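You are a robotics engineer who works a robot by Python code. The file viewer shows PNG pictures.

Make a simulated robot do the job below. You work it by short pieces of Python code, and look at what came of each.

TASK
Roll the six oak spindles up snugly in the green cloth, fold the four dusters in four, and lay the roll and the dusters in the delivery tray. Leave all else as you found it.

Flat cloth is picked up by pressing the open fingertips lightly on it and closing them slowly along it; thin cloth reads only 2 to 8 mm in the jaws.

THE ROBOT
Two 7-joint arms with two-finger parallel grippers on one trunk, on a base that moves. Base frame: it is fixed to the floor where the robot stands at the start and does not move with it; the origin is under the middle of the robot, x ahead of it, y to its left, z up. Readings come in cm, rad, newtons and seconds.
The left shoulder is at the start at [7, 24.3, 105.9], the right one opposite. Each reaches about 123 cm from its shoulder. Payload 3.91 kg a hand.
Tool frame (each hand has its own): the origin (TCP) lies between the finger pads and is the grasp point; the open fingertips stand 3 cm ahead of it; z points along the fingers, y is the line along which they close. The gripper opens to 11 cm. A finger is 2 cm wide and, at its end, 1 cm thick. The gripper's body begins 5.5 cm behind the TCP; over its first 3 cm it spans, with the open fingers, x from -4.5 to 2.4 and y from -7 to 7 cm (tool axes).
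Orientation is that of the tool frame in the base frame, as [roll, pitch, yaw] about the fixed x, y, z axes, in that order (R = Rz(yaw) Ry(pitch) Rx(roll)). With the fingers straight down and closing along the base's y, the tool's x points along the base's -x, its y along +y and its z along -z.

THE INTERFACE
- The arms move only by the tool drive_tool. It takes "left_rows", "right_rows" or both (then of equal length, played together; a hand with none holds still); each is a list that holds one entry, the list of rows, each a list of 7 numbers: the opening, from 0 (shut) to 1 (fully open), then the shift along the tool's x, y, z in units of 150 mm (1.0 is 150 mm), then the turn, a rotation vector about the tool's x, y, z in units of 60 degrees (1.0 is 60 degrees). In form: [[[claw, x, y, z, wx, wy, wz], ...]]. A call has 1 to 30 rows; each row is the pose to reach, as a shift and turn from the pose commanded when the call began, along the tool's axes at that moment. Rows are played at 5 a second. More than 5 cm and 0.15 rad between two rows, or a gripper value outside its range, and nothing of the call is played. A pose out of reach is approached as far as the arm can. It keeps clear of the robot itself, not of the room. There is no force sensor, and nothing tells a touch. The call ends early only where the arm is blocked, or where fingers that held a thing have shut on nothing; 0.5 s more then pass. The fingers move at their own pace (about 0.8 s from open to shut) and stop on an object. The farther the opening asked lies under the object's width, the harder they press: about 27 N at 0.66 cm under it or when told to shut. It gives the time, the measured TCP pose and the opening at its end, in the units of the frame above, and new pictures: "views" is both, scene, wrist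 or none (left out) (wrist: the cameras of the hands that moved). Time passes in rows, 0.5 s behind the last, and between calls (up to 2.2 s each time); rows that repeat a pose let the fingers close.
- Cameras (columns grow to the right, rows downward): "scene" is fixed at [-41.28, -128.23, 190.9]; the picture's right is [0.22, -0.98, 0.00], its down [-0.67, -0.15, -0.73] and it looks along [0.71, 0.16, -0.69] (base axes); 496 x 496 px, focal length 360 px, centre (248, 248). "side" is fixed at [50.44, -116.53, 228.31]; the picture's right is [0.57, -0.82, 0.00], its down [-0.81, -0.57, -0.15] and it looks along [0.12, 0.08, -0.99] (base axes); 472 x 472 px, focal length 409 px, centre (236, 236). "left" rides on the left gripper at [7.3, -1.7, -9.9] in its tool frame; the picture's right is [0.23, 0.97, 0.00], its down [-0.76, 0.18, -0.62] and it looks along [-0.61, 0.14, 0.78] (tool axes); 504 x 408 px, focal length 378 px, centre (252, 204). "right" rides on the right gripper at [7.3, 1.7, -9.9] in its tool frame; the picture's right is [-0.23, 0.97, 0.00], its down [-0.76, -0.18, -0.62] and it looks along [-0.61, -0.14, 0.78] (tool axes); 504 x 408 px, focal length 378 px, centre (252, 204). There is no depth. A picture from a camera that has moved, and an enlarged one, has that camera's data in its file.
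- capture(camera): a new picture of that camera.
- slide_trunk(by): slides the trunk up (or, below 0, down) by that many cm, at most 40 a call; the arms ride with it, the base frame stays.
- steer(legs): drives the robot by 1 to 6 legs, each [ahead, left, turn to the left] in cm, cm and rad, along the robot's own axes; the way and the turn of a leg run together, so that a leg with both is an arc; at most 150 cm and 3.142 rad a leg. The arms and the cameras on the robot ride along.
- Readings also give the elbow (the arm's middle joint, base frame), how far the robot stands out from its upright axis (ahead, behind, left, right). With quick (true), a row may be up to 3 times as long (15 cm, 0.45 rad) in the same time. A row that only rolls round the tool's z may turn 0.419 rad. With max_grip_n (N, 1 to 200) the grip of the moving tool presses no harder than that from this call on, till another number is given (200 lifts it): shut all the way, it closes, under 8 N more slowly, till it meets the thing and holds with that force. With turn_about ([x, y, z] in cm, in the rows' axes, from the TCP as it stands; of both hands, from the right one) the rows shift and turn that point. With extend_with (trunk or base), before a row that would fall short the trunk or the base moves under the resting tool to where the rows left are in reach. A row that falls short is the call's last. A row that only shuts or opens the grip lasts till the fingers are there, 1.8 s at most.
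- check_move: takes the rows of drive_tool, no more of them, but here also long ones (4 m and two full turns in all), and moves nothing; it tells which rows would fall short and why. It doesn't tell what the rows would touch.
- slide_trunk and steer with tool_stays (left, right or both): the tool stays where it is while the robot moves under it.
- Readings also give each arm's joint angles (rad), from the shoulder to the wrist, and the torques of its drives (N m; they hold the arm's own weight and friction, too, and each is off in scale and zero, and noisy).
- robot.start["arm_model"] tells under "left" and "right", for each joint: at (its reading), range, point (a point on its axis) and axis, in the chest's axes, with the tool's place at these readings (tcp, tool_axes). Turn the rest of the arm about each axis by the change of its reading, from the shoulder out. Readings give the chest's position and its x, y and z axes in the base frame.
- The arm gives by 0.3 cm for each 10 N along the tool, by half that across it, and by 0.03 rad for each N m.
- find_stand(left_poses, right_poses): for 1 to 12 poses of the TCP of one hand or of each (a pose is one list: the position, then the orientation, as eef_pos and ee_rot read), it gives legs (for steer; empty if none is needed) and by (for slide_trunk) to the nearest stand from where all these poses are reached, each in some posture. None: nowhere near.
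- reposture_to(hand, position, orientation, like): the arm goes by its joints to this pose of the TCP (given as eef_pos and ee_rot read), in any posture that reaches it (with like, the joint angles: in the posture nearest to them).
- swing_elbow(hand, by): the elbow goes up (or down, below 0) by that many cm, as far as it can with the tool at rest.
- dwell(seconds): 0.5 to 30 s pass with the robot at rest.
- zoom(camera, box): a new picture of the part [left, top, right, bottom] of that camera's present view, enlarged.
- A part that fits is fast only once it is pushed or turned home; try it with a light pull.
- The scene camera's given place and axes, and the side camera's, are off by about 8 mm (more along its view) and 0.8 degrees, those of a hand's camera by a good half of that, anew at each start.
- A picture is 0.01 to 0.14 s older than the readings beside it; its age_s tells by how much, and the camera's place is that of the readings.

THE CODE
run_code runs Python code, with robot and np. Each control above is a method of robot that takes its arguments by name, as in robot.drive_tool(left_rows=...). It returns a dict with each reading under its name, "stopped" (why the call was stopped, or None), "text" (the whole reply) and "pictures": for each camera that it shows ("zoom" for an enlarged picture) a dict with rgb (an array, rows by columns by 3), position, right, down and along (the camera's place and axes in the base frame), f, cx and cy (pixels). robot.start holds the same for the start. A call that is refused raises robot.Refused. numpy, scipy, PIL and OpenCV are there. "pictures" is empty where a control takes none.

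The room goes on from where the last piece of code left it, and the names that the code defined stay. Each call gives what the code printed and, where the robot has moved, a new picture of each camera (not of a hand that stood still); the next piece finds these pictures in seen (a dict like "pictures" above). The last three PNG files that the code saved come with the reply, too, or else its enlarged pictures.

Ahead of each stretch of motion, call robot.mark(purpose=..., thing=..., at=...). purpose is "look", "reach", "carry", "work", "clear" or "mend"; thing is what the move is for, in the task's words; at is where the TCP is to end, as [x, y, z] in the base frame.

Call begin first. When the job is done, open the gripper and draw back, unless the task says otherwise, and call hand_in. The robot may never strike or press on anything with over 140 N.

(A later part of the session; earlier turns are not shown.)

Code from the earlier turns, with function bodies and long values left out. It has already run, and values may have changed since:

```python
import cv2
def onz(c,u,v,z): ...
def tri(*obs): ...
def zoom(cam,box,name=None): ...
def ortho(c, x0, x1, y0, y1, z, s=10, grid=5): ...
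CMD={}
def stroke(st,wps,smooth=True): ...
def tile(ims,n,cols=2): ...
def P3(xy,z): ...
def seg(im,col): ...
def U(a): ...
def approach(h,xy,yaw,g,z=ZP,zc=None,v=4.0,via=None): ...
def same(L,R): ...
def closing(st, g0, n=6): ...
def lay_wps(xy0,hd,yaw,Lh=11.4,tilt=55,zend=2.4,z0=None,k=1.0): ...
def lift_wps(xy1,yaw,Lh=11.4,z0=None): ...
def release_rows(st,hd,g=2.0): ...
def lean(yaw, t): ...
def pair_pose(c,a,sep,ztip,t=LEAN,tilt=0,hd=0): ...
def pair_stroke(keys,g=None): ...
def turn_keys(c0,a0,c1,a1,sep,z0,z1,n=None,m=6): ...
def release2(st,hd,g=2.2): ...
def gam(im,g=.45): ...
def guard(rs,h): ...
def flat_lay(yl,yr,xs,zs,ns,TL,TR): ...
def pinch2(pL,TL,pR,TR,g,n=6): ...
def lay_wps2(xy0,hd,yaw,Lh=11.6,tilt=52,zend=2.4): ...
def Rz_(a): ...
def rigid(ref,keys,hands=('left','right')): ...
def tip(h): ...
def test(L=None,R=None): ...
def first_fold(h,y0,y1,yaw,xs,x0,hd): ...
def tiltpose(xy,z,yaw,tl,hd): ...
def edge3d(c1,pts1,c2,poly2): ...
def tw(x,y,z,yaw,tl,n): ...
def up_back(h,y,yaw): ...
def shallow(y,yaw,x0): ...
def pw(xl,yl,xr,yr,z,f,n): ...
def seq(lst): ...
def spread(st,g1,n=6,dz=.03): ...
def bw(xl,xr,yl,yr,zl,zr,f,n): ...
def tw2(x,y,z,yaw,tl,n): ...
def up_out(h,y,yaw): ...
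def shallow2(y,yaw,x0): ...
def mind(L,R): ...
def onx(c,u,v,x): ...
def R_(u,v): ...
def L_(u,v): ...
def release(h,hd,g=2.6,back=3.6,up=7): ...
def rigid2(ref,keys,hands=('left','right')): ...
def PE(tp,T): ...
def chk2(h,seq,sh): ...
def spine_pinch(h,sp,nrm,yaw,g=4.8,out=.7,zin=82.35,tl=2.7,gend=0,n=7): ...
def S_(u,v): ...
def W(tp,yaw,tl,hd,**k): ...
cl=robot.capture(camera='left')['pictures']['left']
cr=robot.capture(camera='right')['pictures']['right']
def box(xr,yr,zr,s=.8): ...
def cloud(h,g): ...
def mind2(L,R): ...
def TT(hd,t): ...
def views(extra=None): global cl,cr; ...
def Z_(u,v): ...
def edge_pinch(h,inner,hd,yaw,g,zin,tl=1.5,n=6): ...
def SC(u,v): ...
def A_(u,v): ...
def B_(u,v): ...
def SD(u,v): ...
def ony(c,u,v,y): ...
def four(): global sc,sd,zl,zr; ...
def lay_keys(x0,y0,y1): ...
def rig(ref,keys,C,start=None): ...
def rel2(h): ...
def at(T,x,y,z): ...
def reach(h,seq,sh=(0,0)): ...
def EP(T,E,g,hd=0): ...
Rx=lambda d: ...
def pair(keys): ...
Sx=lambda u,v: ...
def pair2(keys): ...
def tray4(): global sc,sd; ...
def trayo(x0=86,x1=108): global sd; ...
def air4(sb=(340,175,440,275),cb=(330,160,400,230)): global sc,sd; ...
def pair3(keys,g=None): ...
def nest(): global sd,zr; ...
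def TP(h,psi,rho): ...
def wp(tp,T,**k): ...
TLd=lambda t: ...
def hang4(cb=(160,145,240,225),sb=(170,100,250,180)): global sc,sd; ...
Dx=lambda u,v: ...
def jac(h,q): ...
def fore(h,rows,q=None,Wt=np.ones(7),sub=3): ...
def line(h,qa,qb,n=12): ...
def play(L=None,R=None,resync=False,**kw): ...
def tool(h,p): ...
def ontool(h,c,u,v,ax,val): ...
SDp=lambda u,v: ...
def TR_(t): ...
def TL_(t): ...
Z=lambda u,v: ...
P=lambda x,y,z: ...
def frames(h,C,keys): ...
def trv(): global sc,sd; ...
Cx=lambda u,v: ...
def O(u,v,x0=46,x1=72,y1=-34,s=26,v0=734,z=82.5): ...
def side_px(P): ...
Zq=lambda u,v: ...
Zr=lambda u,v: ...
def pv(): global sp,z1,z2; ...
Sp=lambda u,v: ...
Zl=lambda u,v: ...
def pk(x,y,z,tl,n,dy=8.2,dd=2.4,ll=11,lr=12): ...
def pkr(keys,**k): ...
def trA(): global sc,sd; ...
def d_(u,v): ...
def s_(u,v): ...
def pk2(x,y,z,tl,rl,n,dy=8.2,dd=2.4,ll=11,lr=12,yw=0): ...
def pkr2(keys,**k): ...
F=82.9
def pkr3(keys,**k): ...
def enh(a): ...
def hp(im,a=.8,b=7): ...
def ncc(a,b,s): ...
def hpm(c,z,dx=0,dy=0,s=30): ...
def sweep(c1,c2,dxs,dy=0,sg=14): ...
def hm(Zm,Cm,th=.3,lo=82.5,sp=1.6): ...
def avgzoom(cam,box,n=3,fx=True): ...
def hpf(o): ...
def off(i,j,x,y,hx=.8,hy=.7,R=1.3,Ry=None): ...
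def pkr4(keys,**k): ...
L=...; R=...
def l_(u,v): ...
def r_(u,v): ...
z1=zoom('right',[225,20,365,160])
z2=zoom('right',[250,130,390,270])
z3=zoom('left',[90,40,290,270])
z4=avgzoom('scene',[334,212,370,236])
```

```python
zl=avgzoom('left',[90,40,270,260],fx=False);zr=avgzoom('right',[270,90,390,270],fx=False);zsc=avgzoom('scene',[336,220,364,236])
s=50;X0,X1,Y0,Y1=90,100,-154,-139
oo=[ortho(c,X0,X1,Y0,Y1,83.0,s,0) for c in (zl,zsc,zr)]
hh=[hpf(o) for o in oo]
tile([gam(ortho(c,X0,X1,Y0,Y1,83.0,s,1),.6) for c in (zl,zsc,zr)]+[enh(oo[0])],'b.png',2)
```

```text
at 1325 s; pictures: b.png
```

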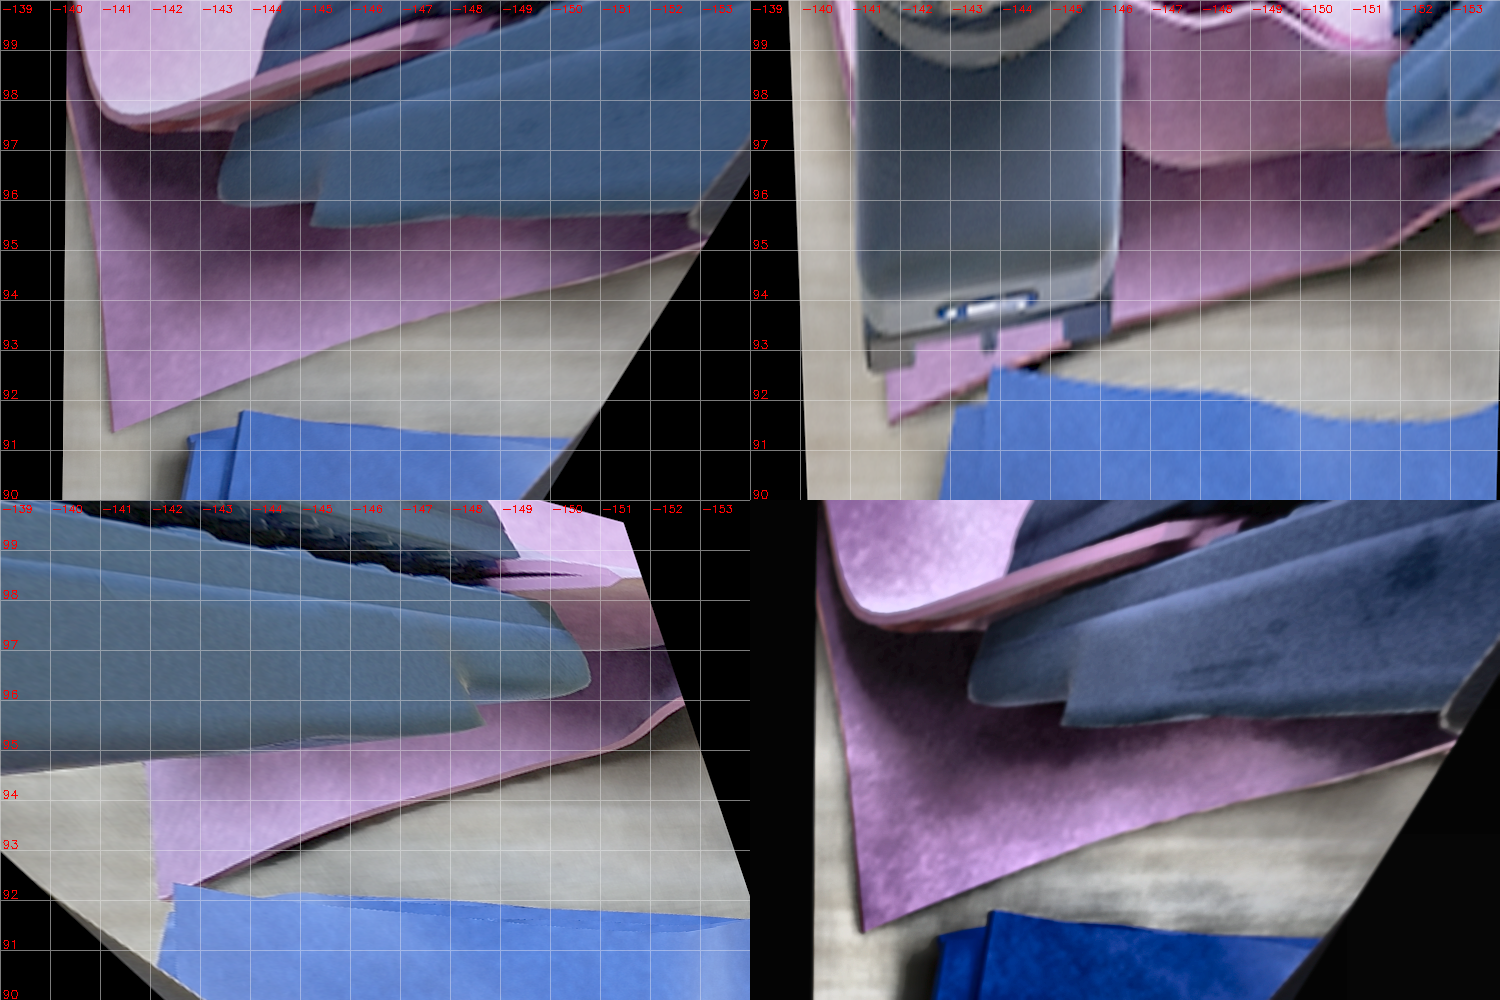

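```python
def hpf2(o):
    o=o.astype('f4');m=((o[...,0]>o[...,1]*1.12)&(o[...,2]>o[...,1]*1.12)&(o[...,0]>30)).astype('u1');m=cv2.erode(m,np.ones((9,9),'u1')).astype('f4')
    g=np.log(o.sum(2)+10);G=lambda x,k:cv2.GaussianBlur(x*m,(0,0),k)/(cv2.GaussianBlur(m,(0,0),k)+1e-4)
    return ((G(g,1.8)-G(g,7))*m).astype('f4')
X0,X1,Y0,Y1=90,100,-154,-139
oo=[ortho(c,X0,X1,Y0,Y1,82.6,s,0) for c in (zl,zsc,zr)];hh=[hpf2(o) for o in oo]
for x in (92.8,93.4,94,94.6):
    print(x,' '.join('%5.2f,%5.2f(%.1f)'%off(2,0,x,y,.4,.7,.8,1.6) for y in (-142.3,-143,-144,-145,-146,-147)))
for x in (94.5,95.2):
    print('sc',x,' '.join('%5.2f,%5.2f(%.1f)'%off(1,0,x,y,.5,.7,1.2,1.6) for y in (-147.2,-148,-149,-150)))
print(zl['position'],zr['position'])
tile([np.repeat(np.clip(128+h_*4000,0,255).astype('u1')[...,None],3,2) for h_ in (hh[0],hh[2])],'b.png')
```

```text
92.8 -0.58,-0.32(0.5) -0.22,-1.38(0.5) -0.40,-1.28(0.6)  0.80, 1.60(1.0)  0.80, 1.60(1.0)  0.80, 1.60(1.0)
93.4 -0.58,-0.42(0.5) -0.58,-0.52(0.5) -0.58,-0.60(0.5) -0.72,-1.52(1.0)  0.80, 1.60(1.0)  0.80, 1.60(1.0)
94 -0.58,-0.50(0.6) -0.60,-0.56(0.7) -0.60,-0.64(0.6) -0.58,-0.66(0.6) -0.54,-0.64(0.7) -0.78,-0.94(1.0)
94.6 -0.60,-0.56(0.6) -0.62,-0.58(0.7) -0.60,-0.64(0.7) -0.60,-0.64(0.8) -0.58,-0.58(0.7) -0.58,-0.44(0.8)
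sc 94.5 -0.62, 0.08(0.8) -1.06,-0.70(1.0) -0.78,-0.58(0.7) -0.86, 0.60(0.6)
sc 95.2 -0.62, 0.08(0.6) -0.60, 0.06(0.7) -0.66,-0.02(0.5) -1.10,-1.34(0.9)
[  87.2  -135.07   92.6 ] [  88.32 -162.64   93.35]
at 1325 s; pictures: b.png
```

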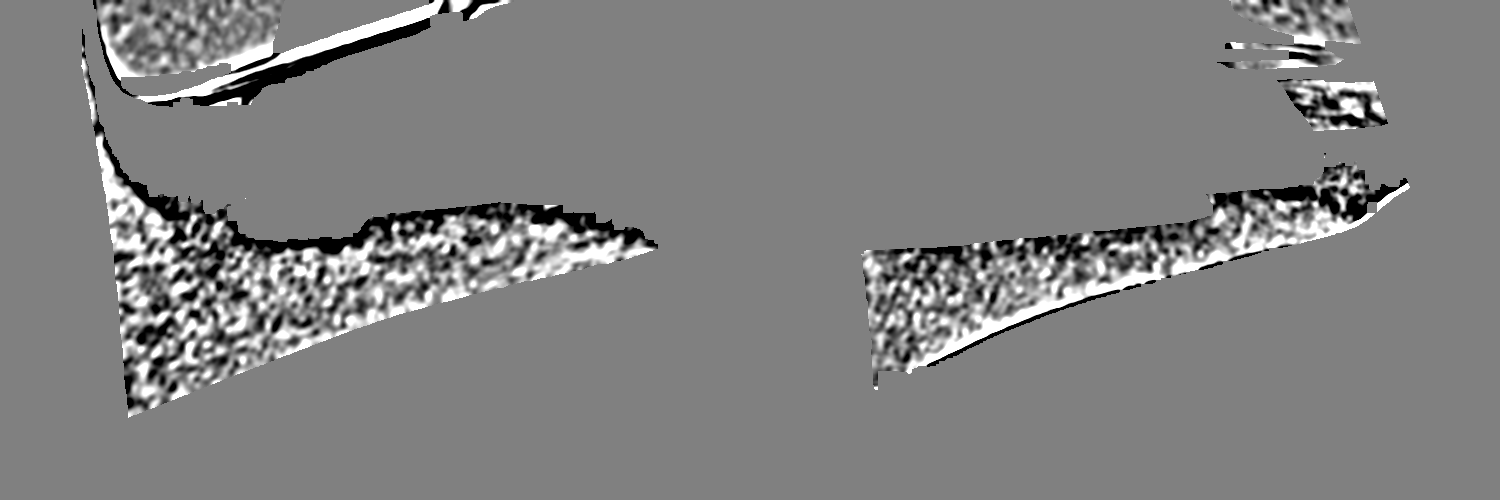

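```python
def rel4(h,g):
    p,T,_=CMD[h];b=-T[:,2].copy();b[1]=0;b/=np.linalg.norm(b);uy=T[:,1]*np.sign(T[2,1]);sy=1 if h=='left' else -1
    return stroke(CMD[h],[dict(d=b*.4+uy*.3,g=g,n=3),dict(d=b*2.2+[-.5,0,0],n=2.5),dict(d=b*2.6+[-.8,0,.3],T=TT(0,3)@T,n=2.5),dict(d=[1.5,sy*1.0,7],T=TT(0,17)@T,n=3.5)])
L,R=same(rel4('left',2.4),rel4('right',2.2))
print(mind2(L,R))
for h,r in(('left',L),('right',R)):
    o=fore(h,r);print(h,min(x[1][2] for x in o),[round(abs(x[0][5]),2) for x in o])
test(L,R)
```

```text
(1.9, 7, [-5.5, -3.5, -9.1], [-5.5, 2.7, -7.5])
left 129.17892899262984 [np.float64(0.87), np.float64(0.87), np.float64(0.87), np.float64(0.87), np.float64(0.88), np.float64(0.89), np.float64(0.9), np.float64(0.91), np.float64(0.92), np.float64(0.91), np.float64(0.91), np.float64(0.92), np.float64(0.94), np.float64(0.95)]
right 114.67246654383936 [np.float64(0.69), np.float64(0.69), np.float64(0.7), np.float64(0.7), np.float64(0.71), np.float64(0.72), np.float64(0.73), np.float64(0.75), np.float64(0.79), np.float64(0.84), np.float64(0.9), np.float64(0.98), np.float64(1.04), np.float64(1.06)]
left 14 rows; max step 1.98 0.067
right 14 rows; max step 1.98 0.067
every row is in reach
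at 1325 s; pictures: scene, side
```

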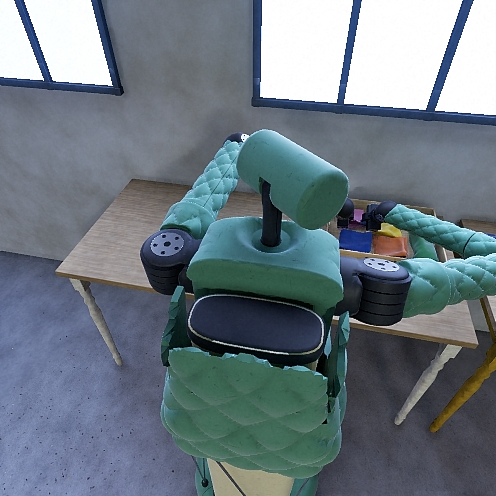

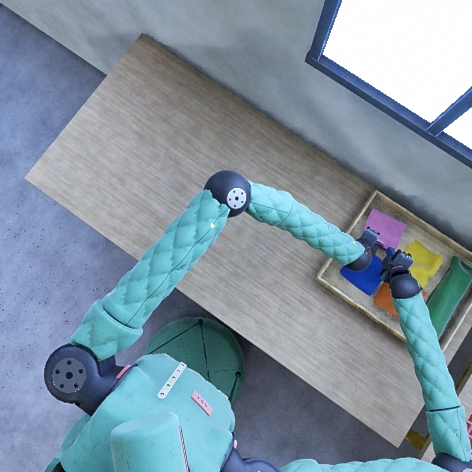

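```python
robot.mark(purpose='clear',thing='pink duster',at=[float(v) for v in R[-1][0].round(1)])
play(L=L,R=R);trA()
```

```text
left at [  91.62 -142.11   98.6 ] err [ 0.02  0.13 -0.11] rot err [0.002, -0.003, -0.001] gap 2.26 elbow [68.5, -95.9, 137.2] t 1329.3
right at [  90.8  -153.75   99.55] err [-0.07 -0.01  0.07] rot err [-0.0, -0.006, -0.002] gap 2.06 elbow [44.5, -190.2, 120.8] t 1329.3
at 1329 s; pictures: scene, right, left, side, b.png
```

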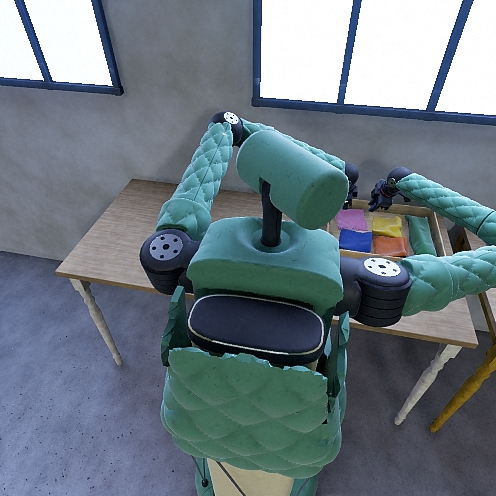

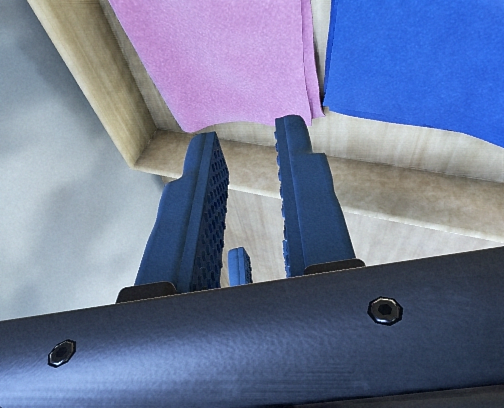

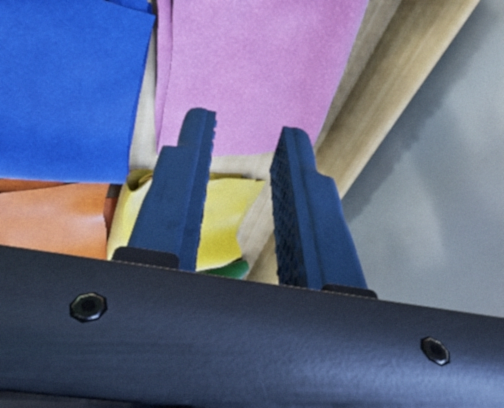

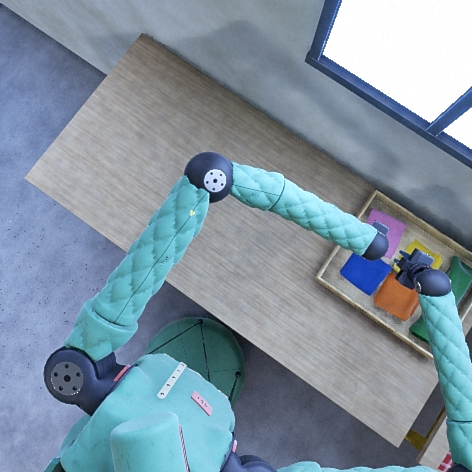

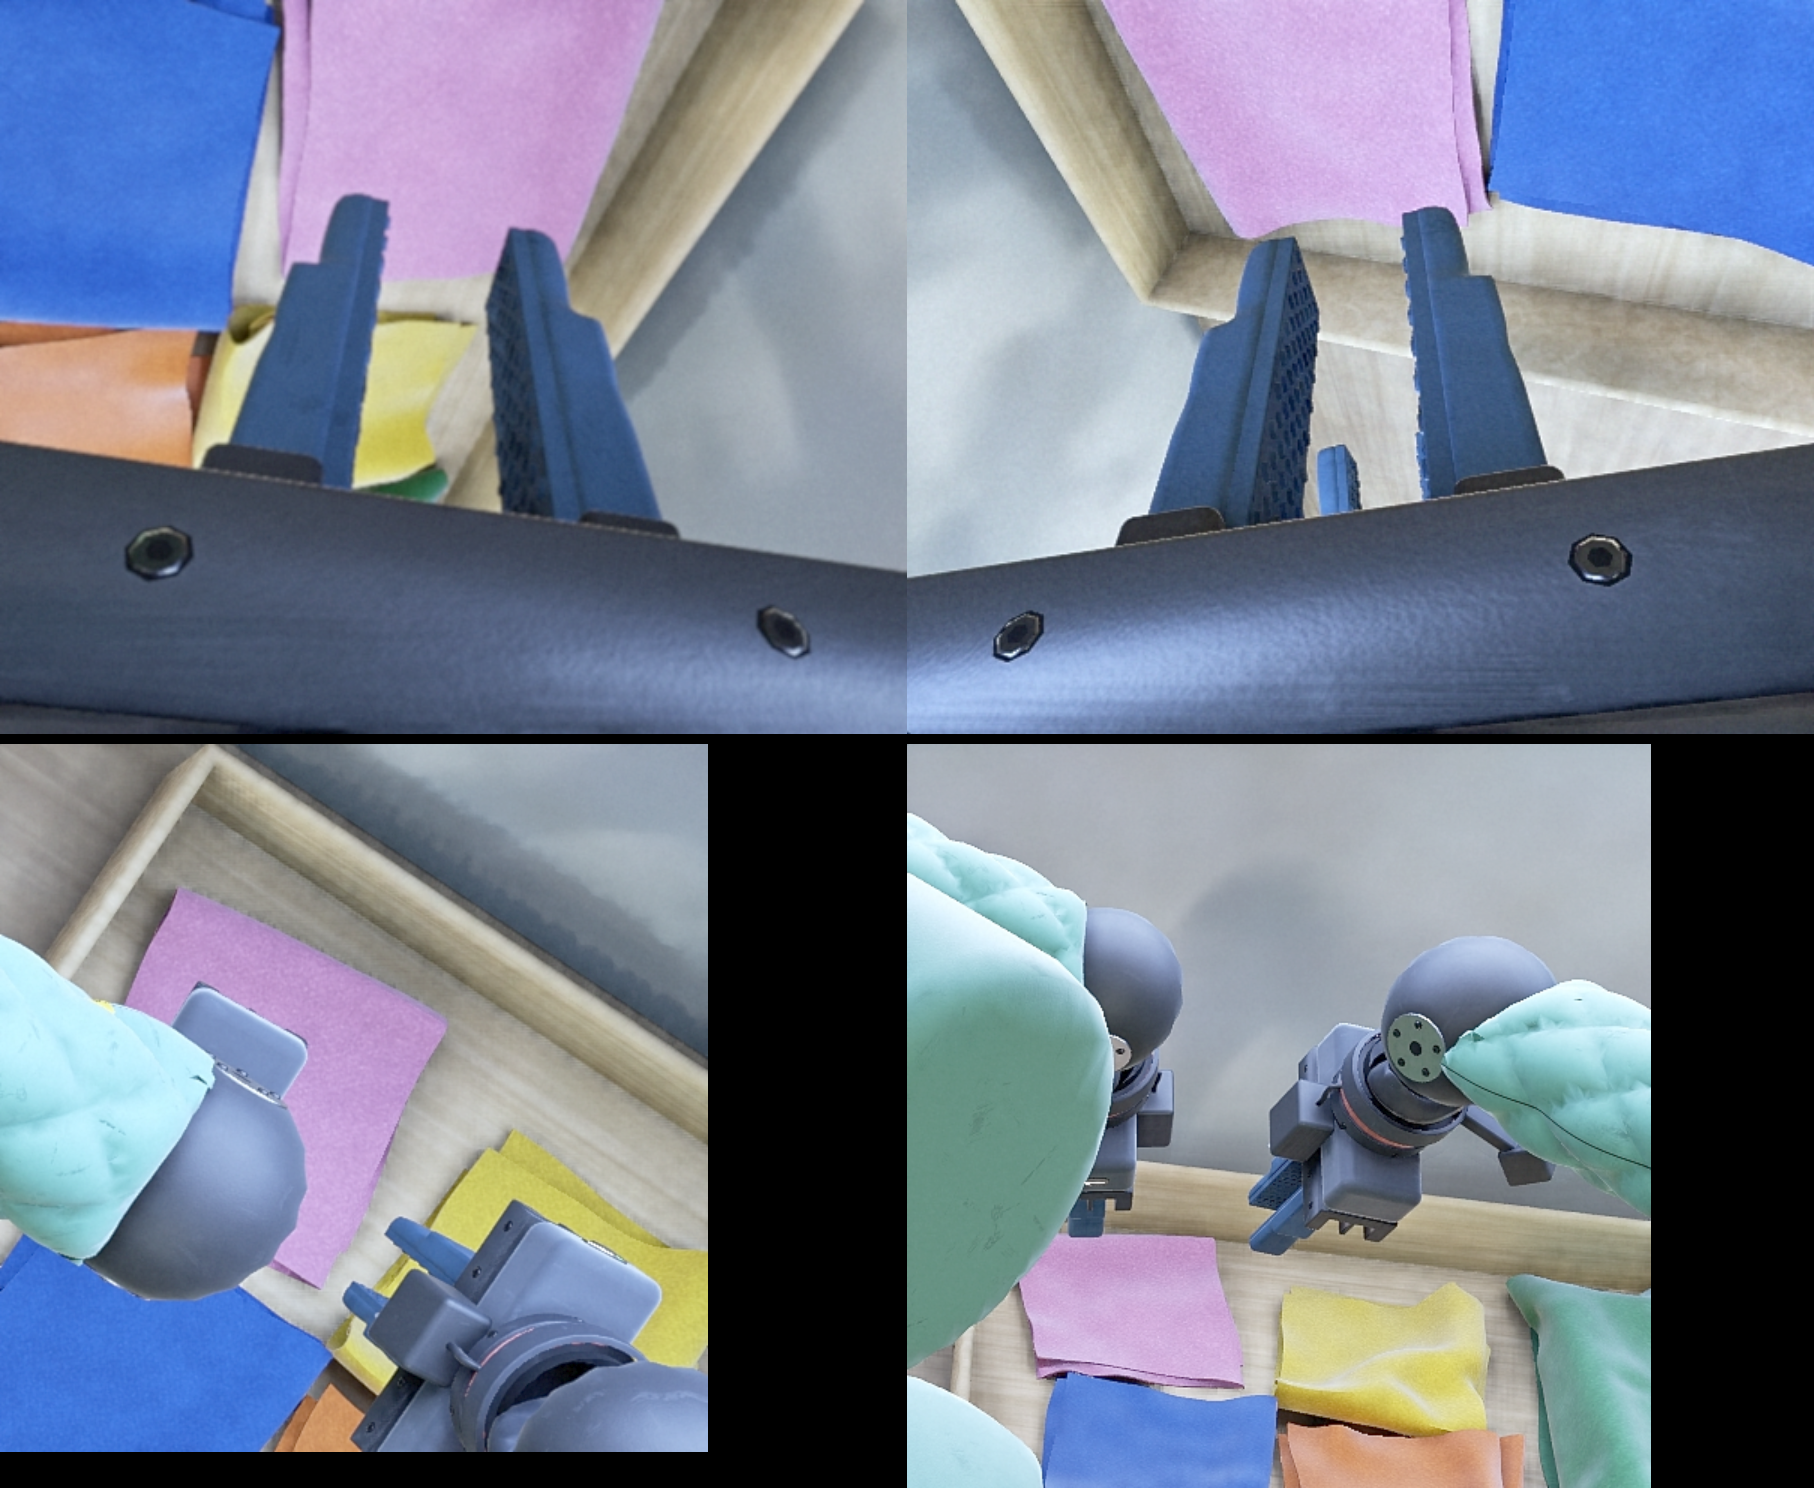

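```python
zt=avgzoom('scene',[330,190,450,280]);zp=avgzoom('scene',[333,205,373,240]);zo=avgzoom('scene',[365,212,415,262]);zq=avgzoom('scene',[400,205,445,270])
tile([gam(cv2.resize(i['rgb'],None,fx=1.8,fy=1.8),.7) for i in (zt,zp,zo,zq)],'a.png')
zt2=avgzoom('side',[315,185,472,365]);zo2=avgzoom('side',[365,265,430,330])
tile([gam(cv2.resize(i['rgb'],None,fx=1.9,fy=1.9),.7) for i in (zt2,zo2)],'b.png')
```

```text
at 1329 s; pictures: a.png, b.png
```

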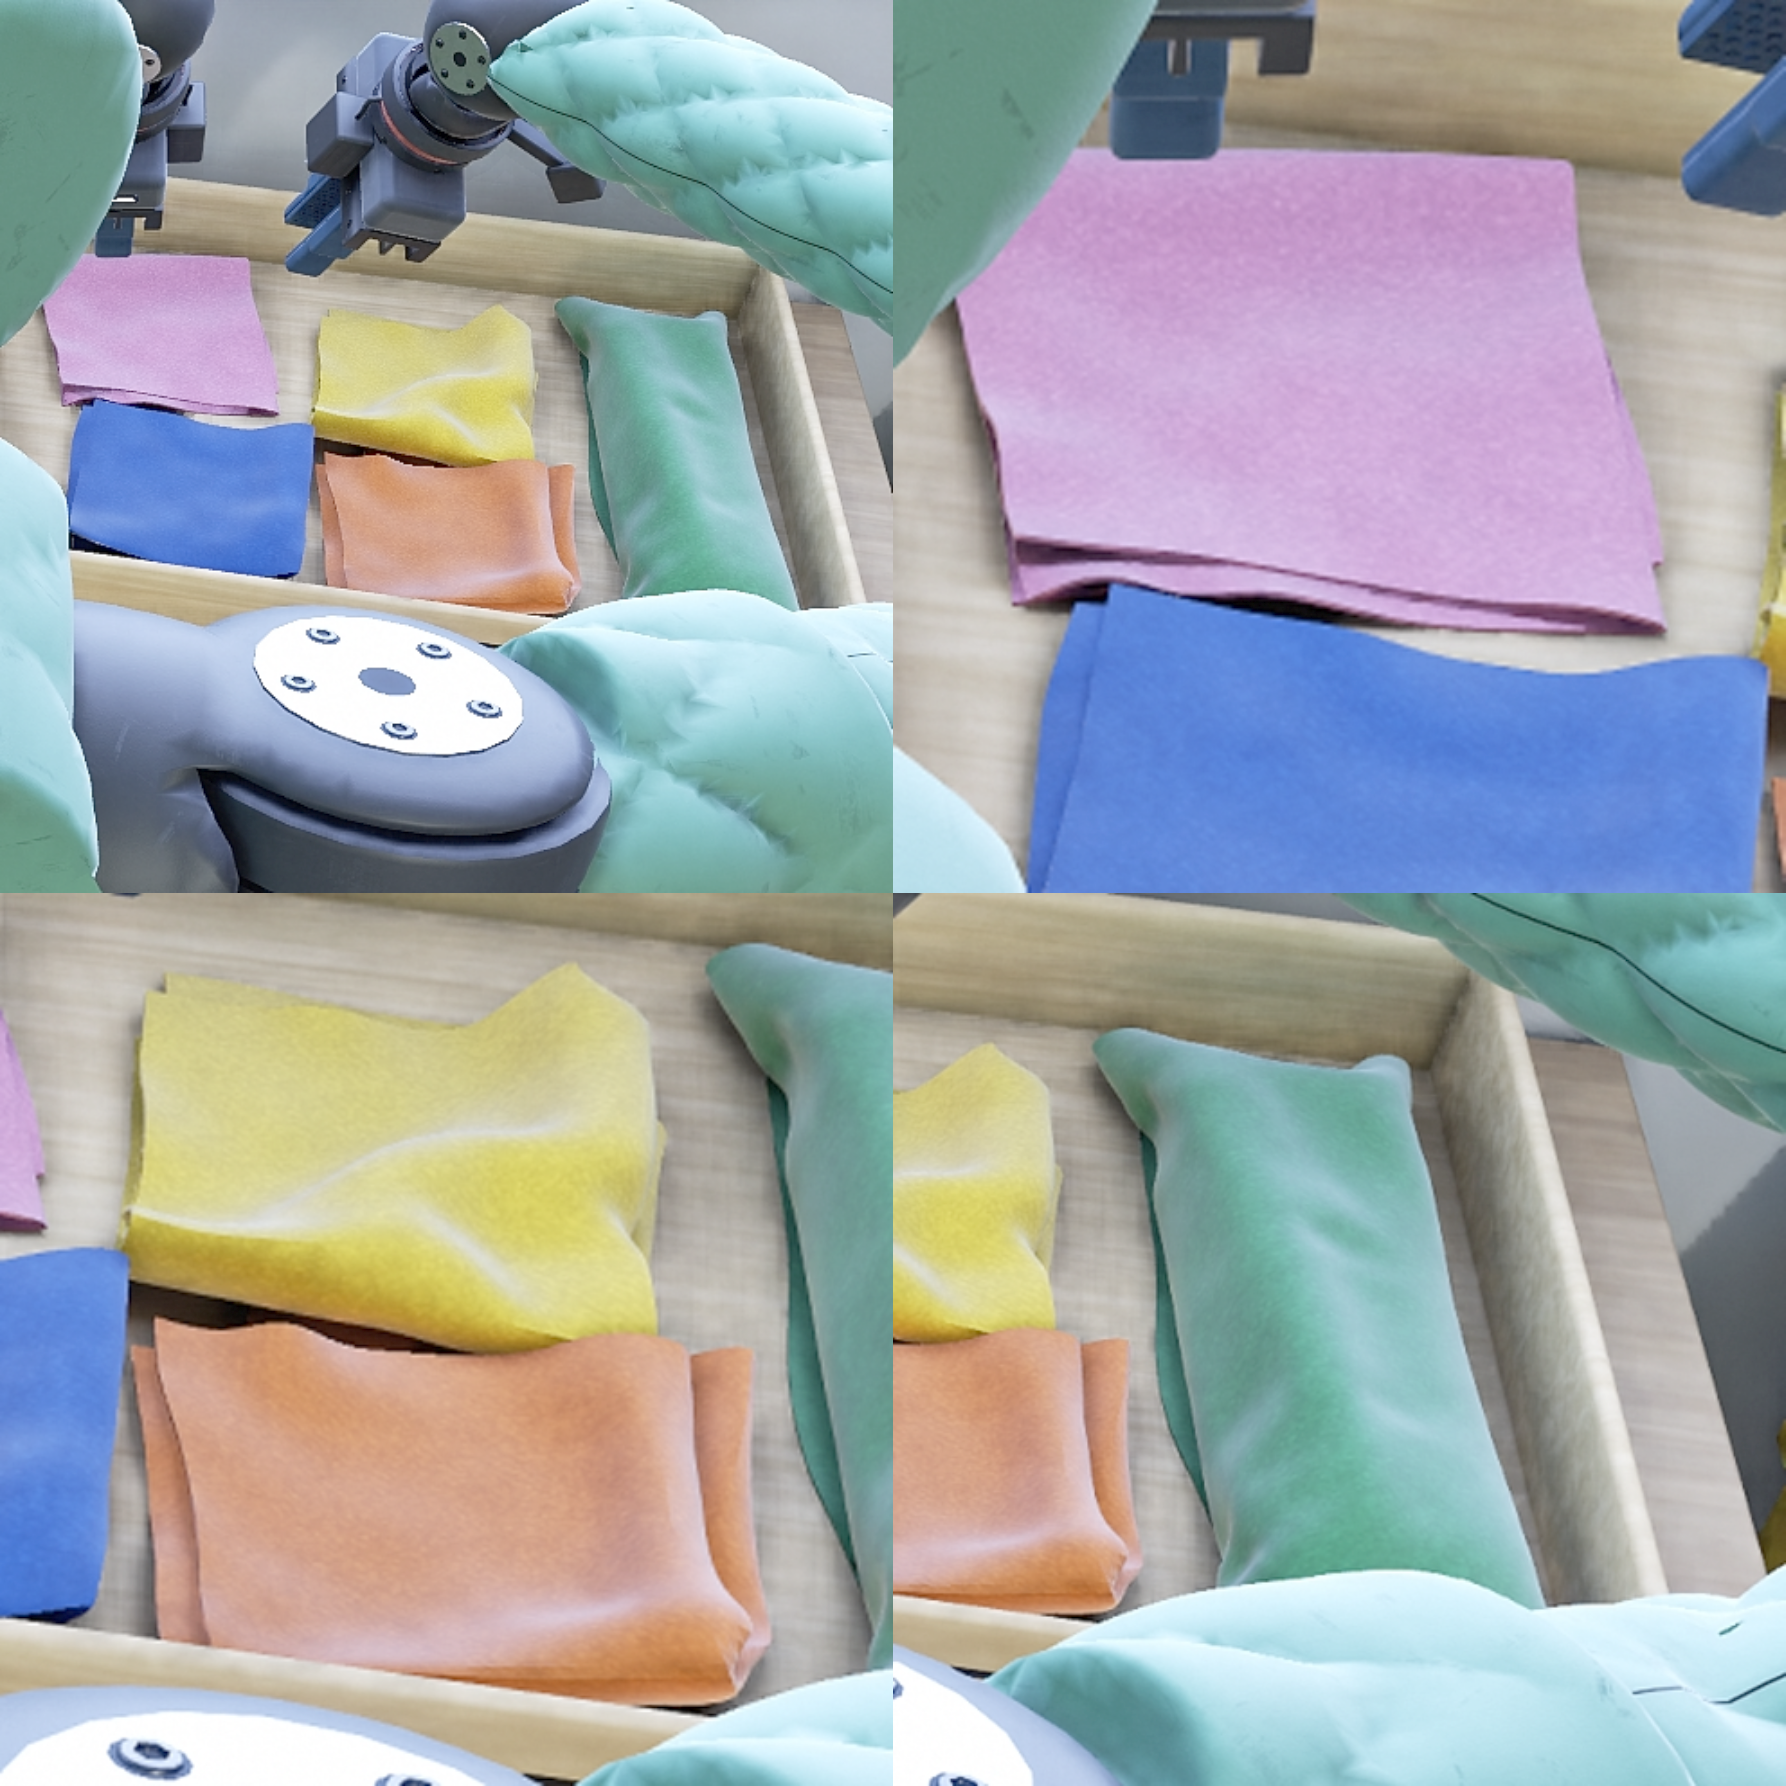

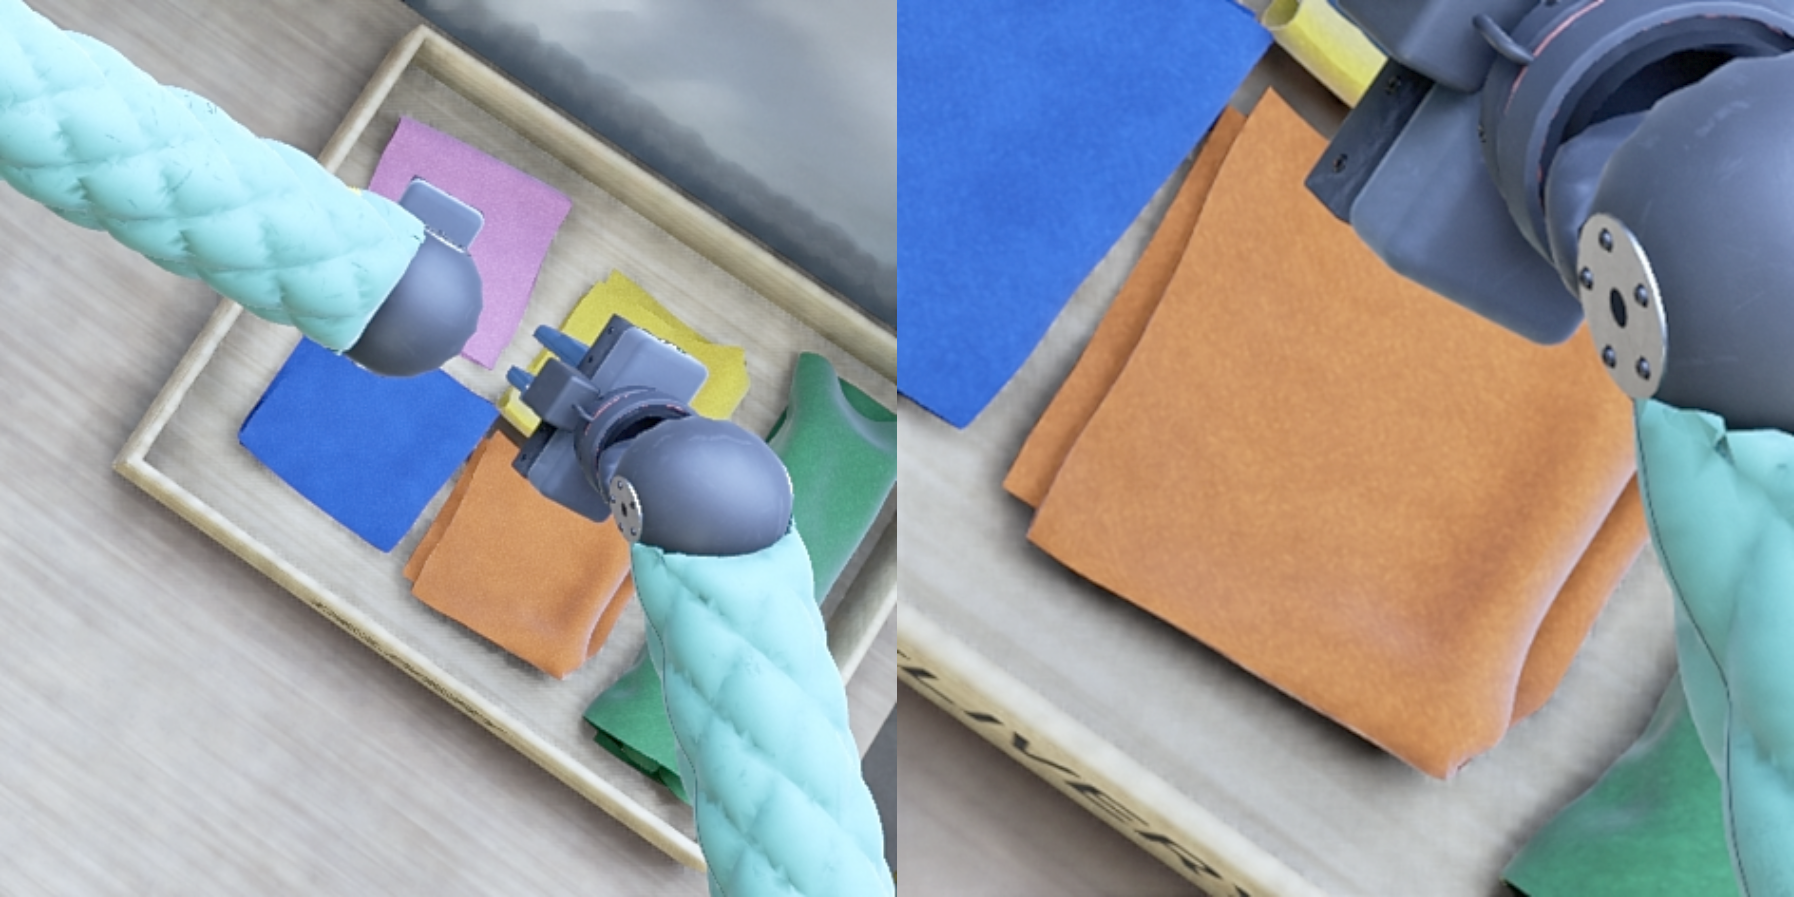

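```python
za=avgzoom('scene',[336,222,354,234],n=6);zb=avgzoom('right',[280,0,360,130],fx=False);zc=avgzoom('left',[120,0,200,80],fx=False)
tile([gam(cv2.resize(i['rgb'],None,fx=1.7,fy=1.7),.4) for i in (za,zb,zc)],'a.png',2)
p_=lambda u,v:(zp,(u-893)/1.8,v/1.8)
print('top corner',tri(p_(1014,536),r_(1468,226)),'inner low corner',tri(p_(1012,603),r_(1490,208)))
print('top crease corner',tri(p_(1665,630),d_(320,1289)),'spine crease',tri(p_(1572,162),d_(446,1022)))
zl=zoom('left',[150,0,370,170]);zr=zoom('right',[100,0,330,135])
X0,X1,Y0,Y1=91,108,-156,-138;zs_=np.arange(82.6,86.01,.05)
V=sweep(zl,zr,np.arange(.4,.66,.05),sg=14);Zm=zs_[V.argmax(0)];Cm=V.max(0)
print();print('      y',np.arange(-141,-154,-1))
for x in np.arange(106,92,-1):
    r=int((X1-x)*30);print(x,' '.join(f'{Zm[r,int((Y1-y)*30)]-F+.65:5.2f}' if Cm[r,int((Y1-y)*30)]>.3 else '  .  ' for y in np.arange(-141,-154,-1)))
```

```text
top corner (array([  92.94, -141.72,   83.66]), [0.0, 0.0]) inner low corner (array([  92.19, -141.89,   82.5 ]), [0.0, 0.0])
top crease corner (array([  93.84, -154.98,   82.66]), [0.03, 0.03]) spine crease (array([ 106.9 , -152.86,   84.64]), [0.12, 0.12])
0.4 0.163 | 0.45 0.175 | 0.5 0.269 | 0.55 0.421 | 0.6 0.456 | 0.65 0.326 | 
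      y [-141 -142 -143 -144 -145 -146 -147 -148 -149 -150 -151 -152 -153]
106   .     .     .     .     .     .     .     .     .    2.15   .     .     .  
105   .     .     .    2.00  2.00  1.95  1.95  1.85   .     .     .     .     .  
104  2.10  2.05  2.00  1.75  1.75  1.75   .     .    1.40  1.35   .     .     .  
103   .     .    1.40  1.25  1.10  1.10  1.05  1.10  1.20  1.25  1.30   .     .  
102  1.20  1.20  1.05  0.85  0.85  0.90  0.95  1.05  1.15  1.20  1.30   .     .  
101   .    1.10  0.80  0.70  0.70  0.85  1.00  1.10  1.20  1.25  1.45   .     .  
100   .    1.00   .    0.60  0.65   .    1.05  1.15  1.25  1.40  1.50   .     .  
99   .    0.85  0.75  0.60   .    0.90  0.95  1.10  1.25  1.35  1.45   .     .  
98   .    0.75  0.65  0.60  0.75  0.85  0.80   .    1.15  1.20  1.25   .     .  
97   .    0.80  0.70  0.65  0.65  0.70  0.65   .    0.95   .     .     .     .  
96   .     .    0.85  0.65  0.60  0.60  0.55  0.70  0.90   .     .     .     .  
95   .     .    0.85  0.80  0.70  0.65  0.60  0.65  0.75   .     .     .     .  
94   .     .    0.85  0.85   .    0.70  0.60  0.60  0.70  0.70   .     .     .  
93   .     .    0.40  0.40  0.60  0.75  0.70  0.65  0.60  0.60  1.30   .     .
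at 1329 s; pictures: a.png
```

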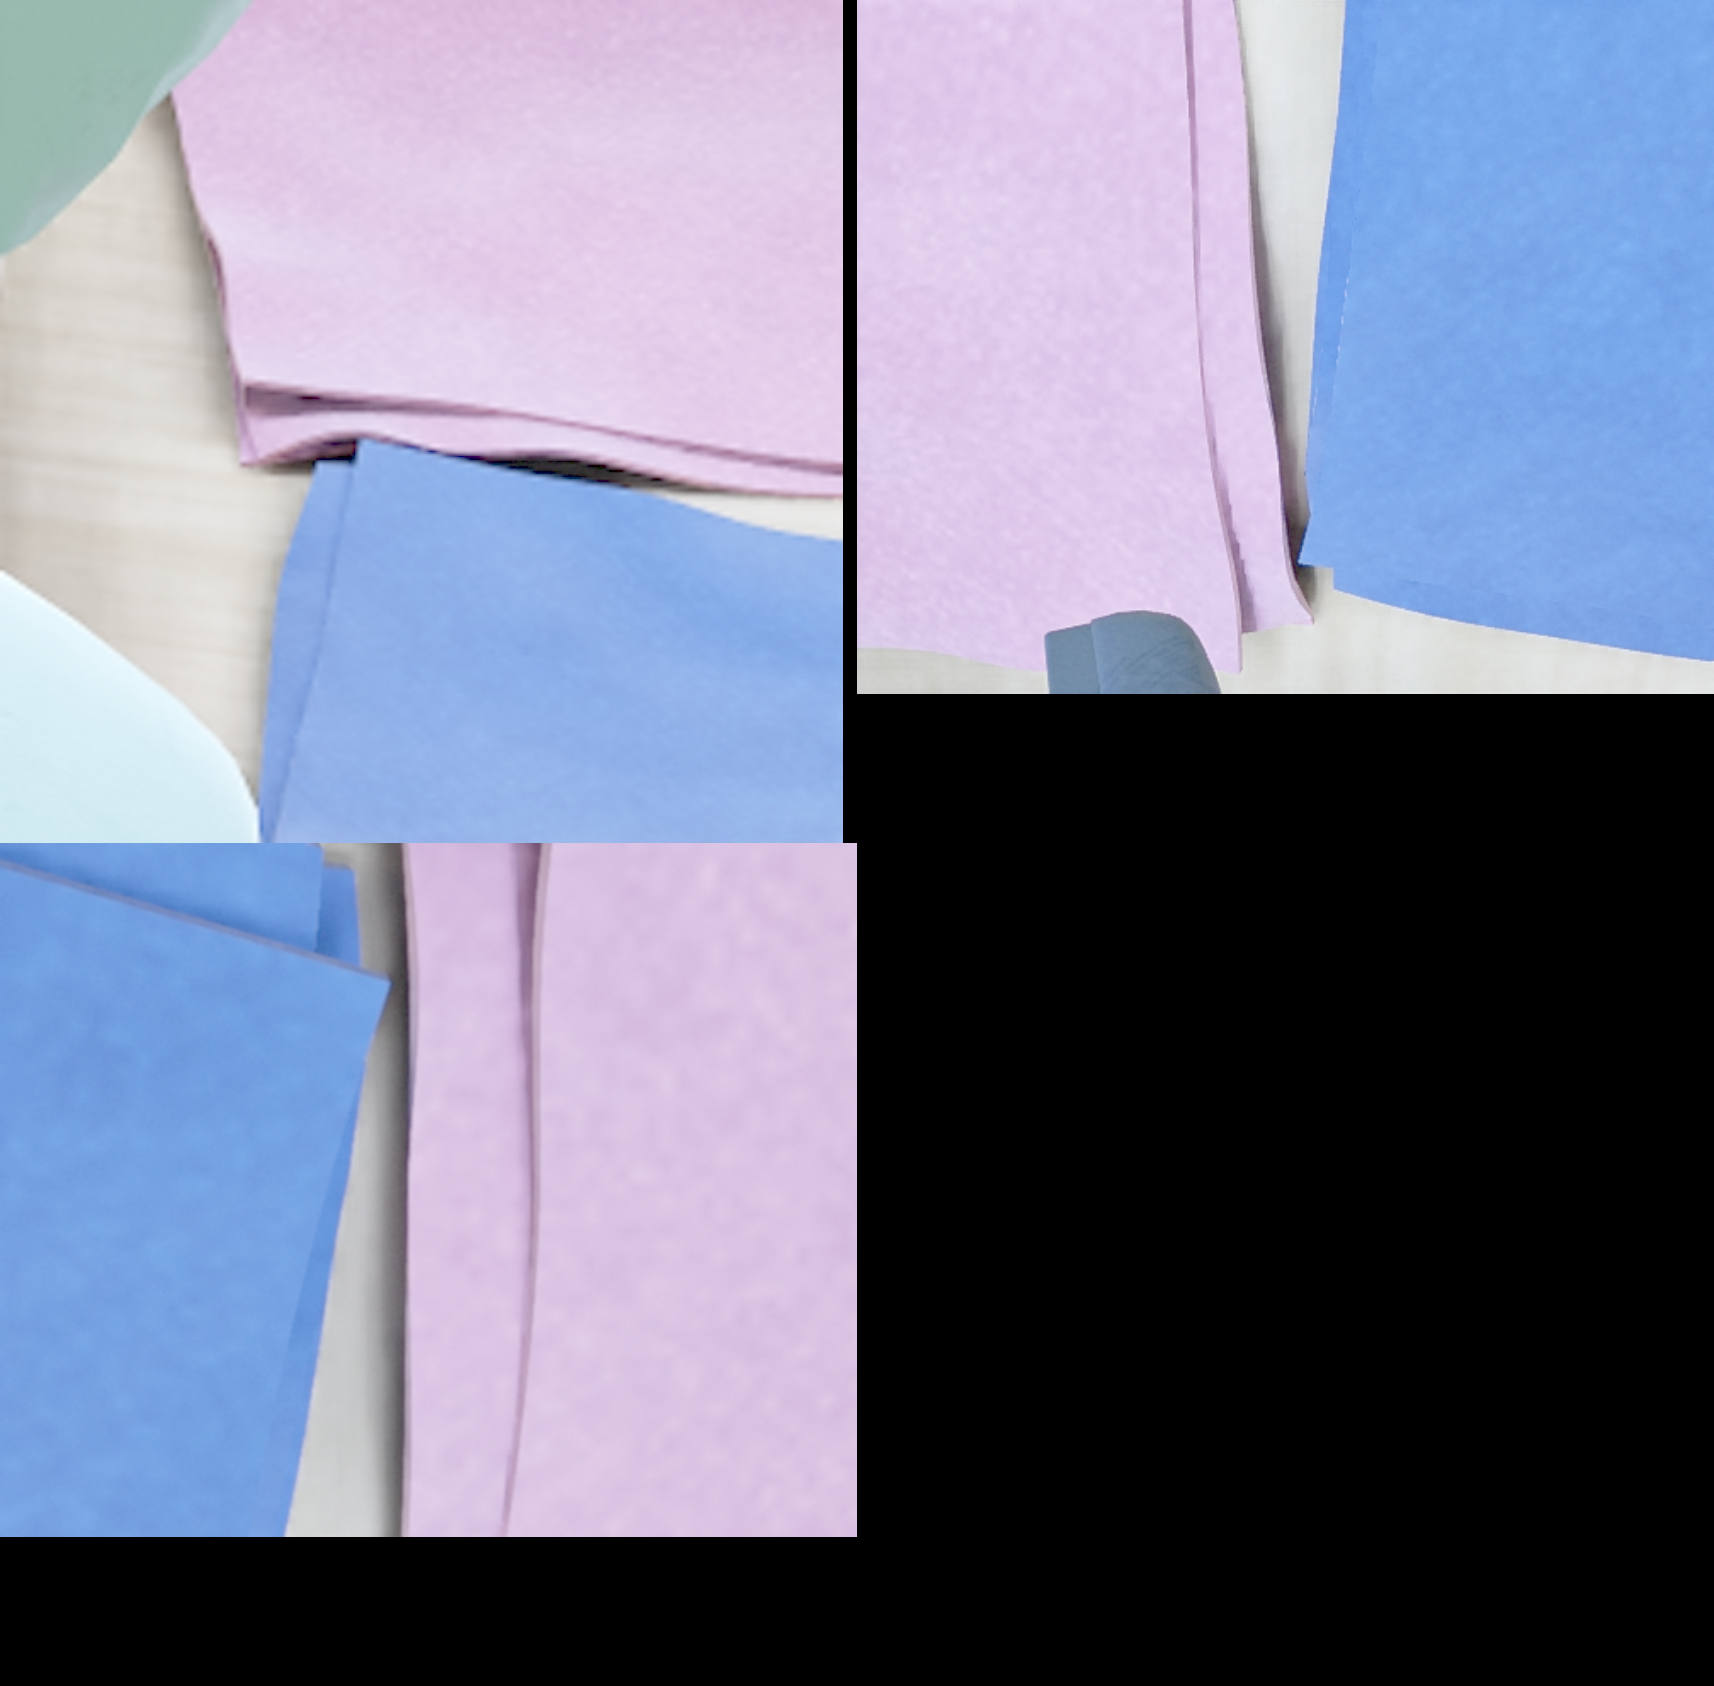

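```python
zr=avgzoom('right',[100,0,340,170],fx=False);zsc=avgzoom('scene',[334,206,364,232])
s=40;X0,X1,Y0,Y1=91,107,-154,-137.5
oo=[ortho(c,X0,X1,Y0,Y1,83.0,s,0) for c in (zr,zsc)];hh=[hpf(o) for o in oo]
for x in (94.3,95.5,97,98.5,100,101.5):
    print(x,'floor %5.2f (%.2f)|'%off(0,1,x,-139.3,1.2,.4,.9,.05)[::2],' '.join('%5.2f,%5.2f(%.1f)'%off(0,1,x,y,R=1.6) for y in (-142.7,-143.7,-144.7,-146,-147.5)))
tile([gam(o,.7) for o in oo],'b.png',2)
```

```text
94.3 floor  0.78 (0.11)|  1.10, 0.55(0.5)  0.35,-0.40(0.6)  0.38,-0.38(0.7)  0.30,-0.28(0.7)  0.15,-0.10(0.8)
95.5 floor  0.57 (-0.04)| -0.25, 0.42(0.6)  0.25,-0.33(0.6)  0.17,-0.23(0.5)  0.10,-0.12(0.6)  0.07,-0.07(0.8)
97 floor  0.72 (-0.08)|  0.25,-0.38(0.3)  0.12,-0.17(0.5)  0.10,-0.12(0.8)  0.07,-0.10(0.7)  0.10,-0.12(0.7)
98.5 floor  0.90 (0.04)|  0.12,-0.25(0.6)  0.07,-0.15(0.8)  0.15,-0.23(0.5)  0.25,-0.33(0.7)  0.23,-0.25(0.5)
100 floor  0.78 (0.29)|  0.17,-0.33(0.5)  0.05,-0.15(0.6)  0.07,-0.15(0.6)  0.28,-0.38(0.6)  0.40,-0.50(0.6)
101.5 floor  0.78 (-0.03)|  0.20,-0.42(0.4)  0.15,-0.25(0.6)  0.10,-0.20(0.6)  0.20,-0.33(0.6)  0.38,-0.50(0.7)
at 1329 s; pictures: b.png
```

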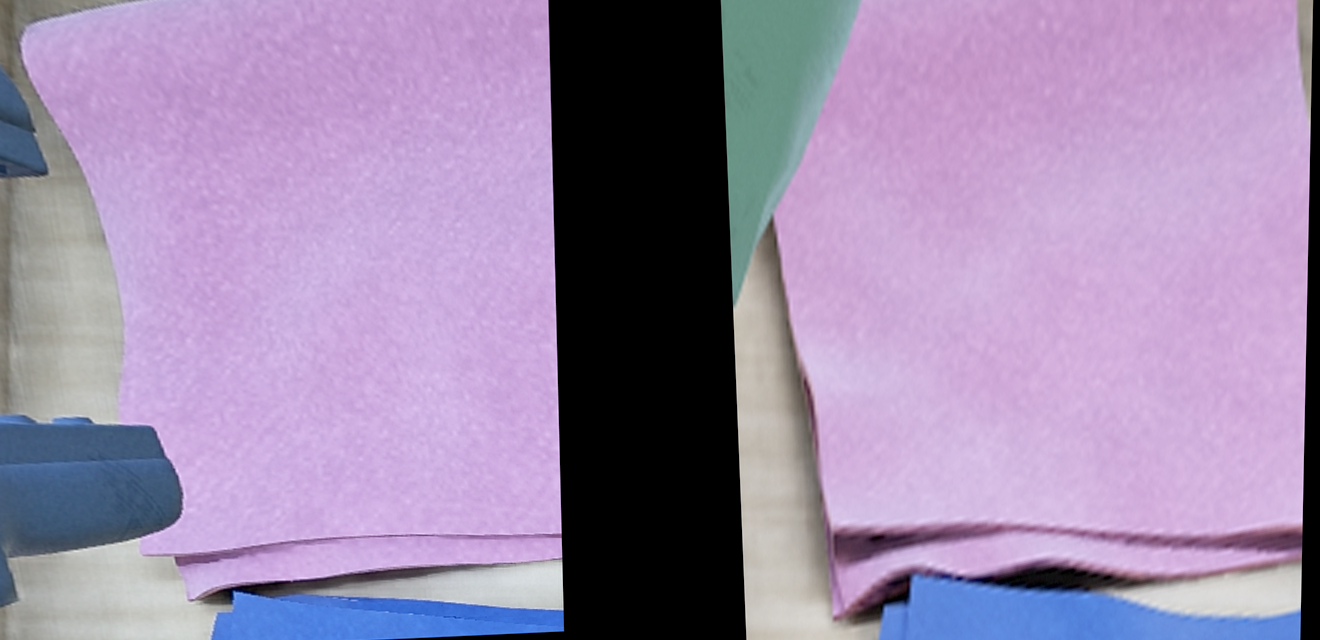

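```python
def prof(o,y0,y1):
    g=np.log(o.astype('f4').sum(2)+10)[:,int((Y1-y0)*s):int((Y1-y1)*s)].mean(1)
    from scipy.ndimage import gaussian_filter1d as gf
    return gf(g,1.5)-gf(g,12)
a=prof(oo[0],-138.4,-139.4);b=prof(oo[1],-139.2,-139.9)
r0,r1=int((X1-101.2)*s),int((X1-97)*s)
cc=[(round(-k/s,2),round(float(np.corrcoef(a[r0:r1],b[r0+k:r1+k])[0,1]),2)) for k in range(-8,48,2)];print(cc)
print('corner zoom');tile([cv2.resize(enh(o[200:640,0:300]),None,fx=2,fy=2) for o in oo],'b.png')
```

```text
[(0.2, 0.22), (0.15, 0.24), (0.1, 0.19), (0.05, 0.08), (0.0, -0.06), (-0.05, -0.2), (-0.1, -0.32), (-0.15, -0.38), (-0.2, -0.34), (-0.25, -0.21), (-0.3, -0.02), (-0.35, 0.2), (-0.4, 0.42), (-0.45, 0.58), (-0.5, 0.64), (-0.55, 0.59), (-0.6, 0.45), (-0.65, 0.25), (-0.7, 0.04), (-0.75, -0.14), (-0.8, -0.24), (-0.85, -0.26), (-0.9, -0.21), (-0.95, -0.13), (-1.0, -0.04), (-1.05, 0.05), (-1.1, 0.1), (-1.15, 0.1)]
corner zoom
at 1329 s; pictures: b.png
```

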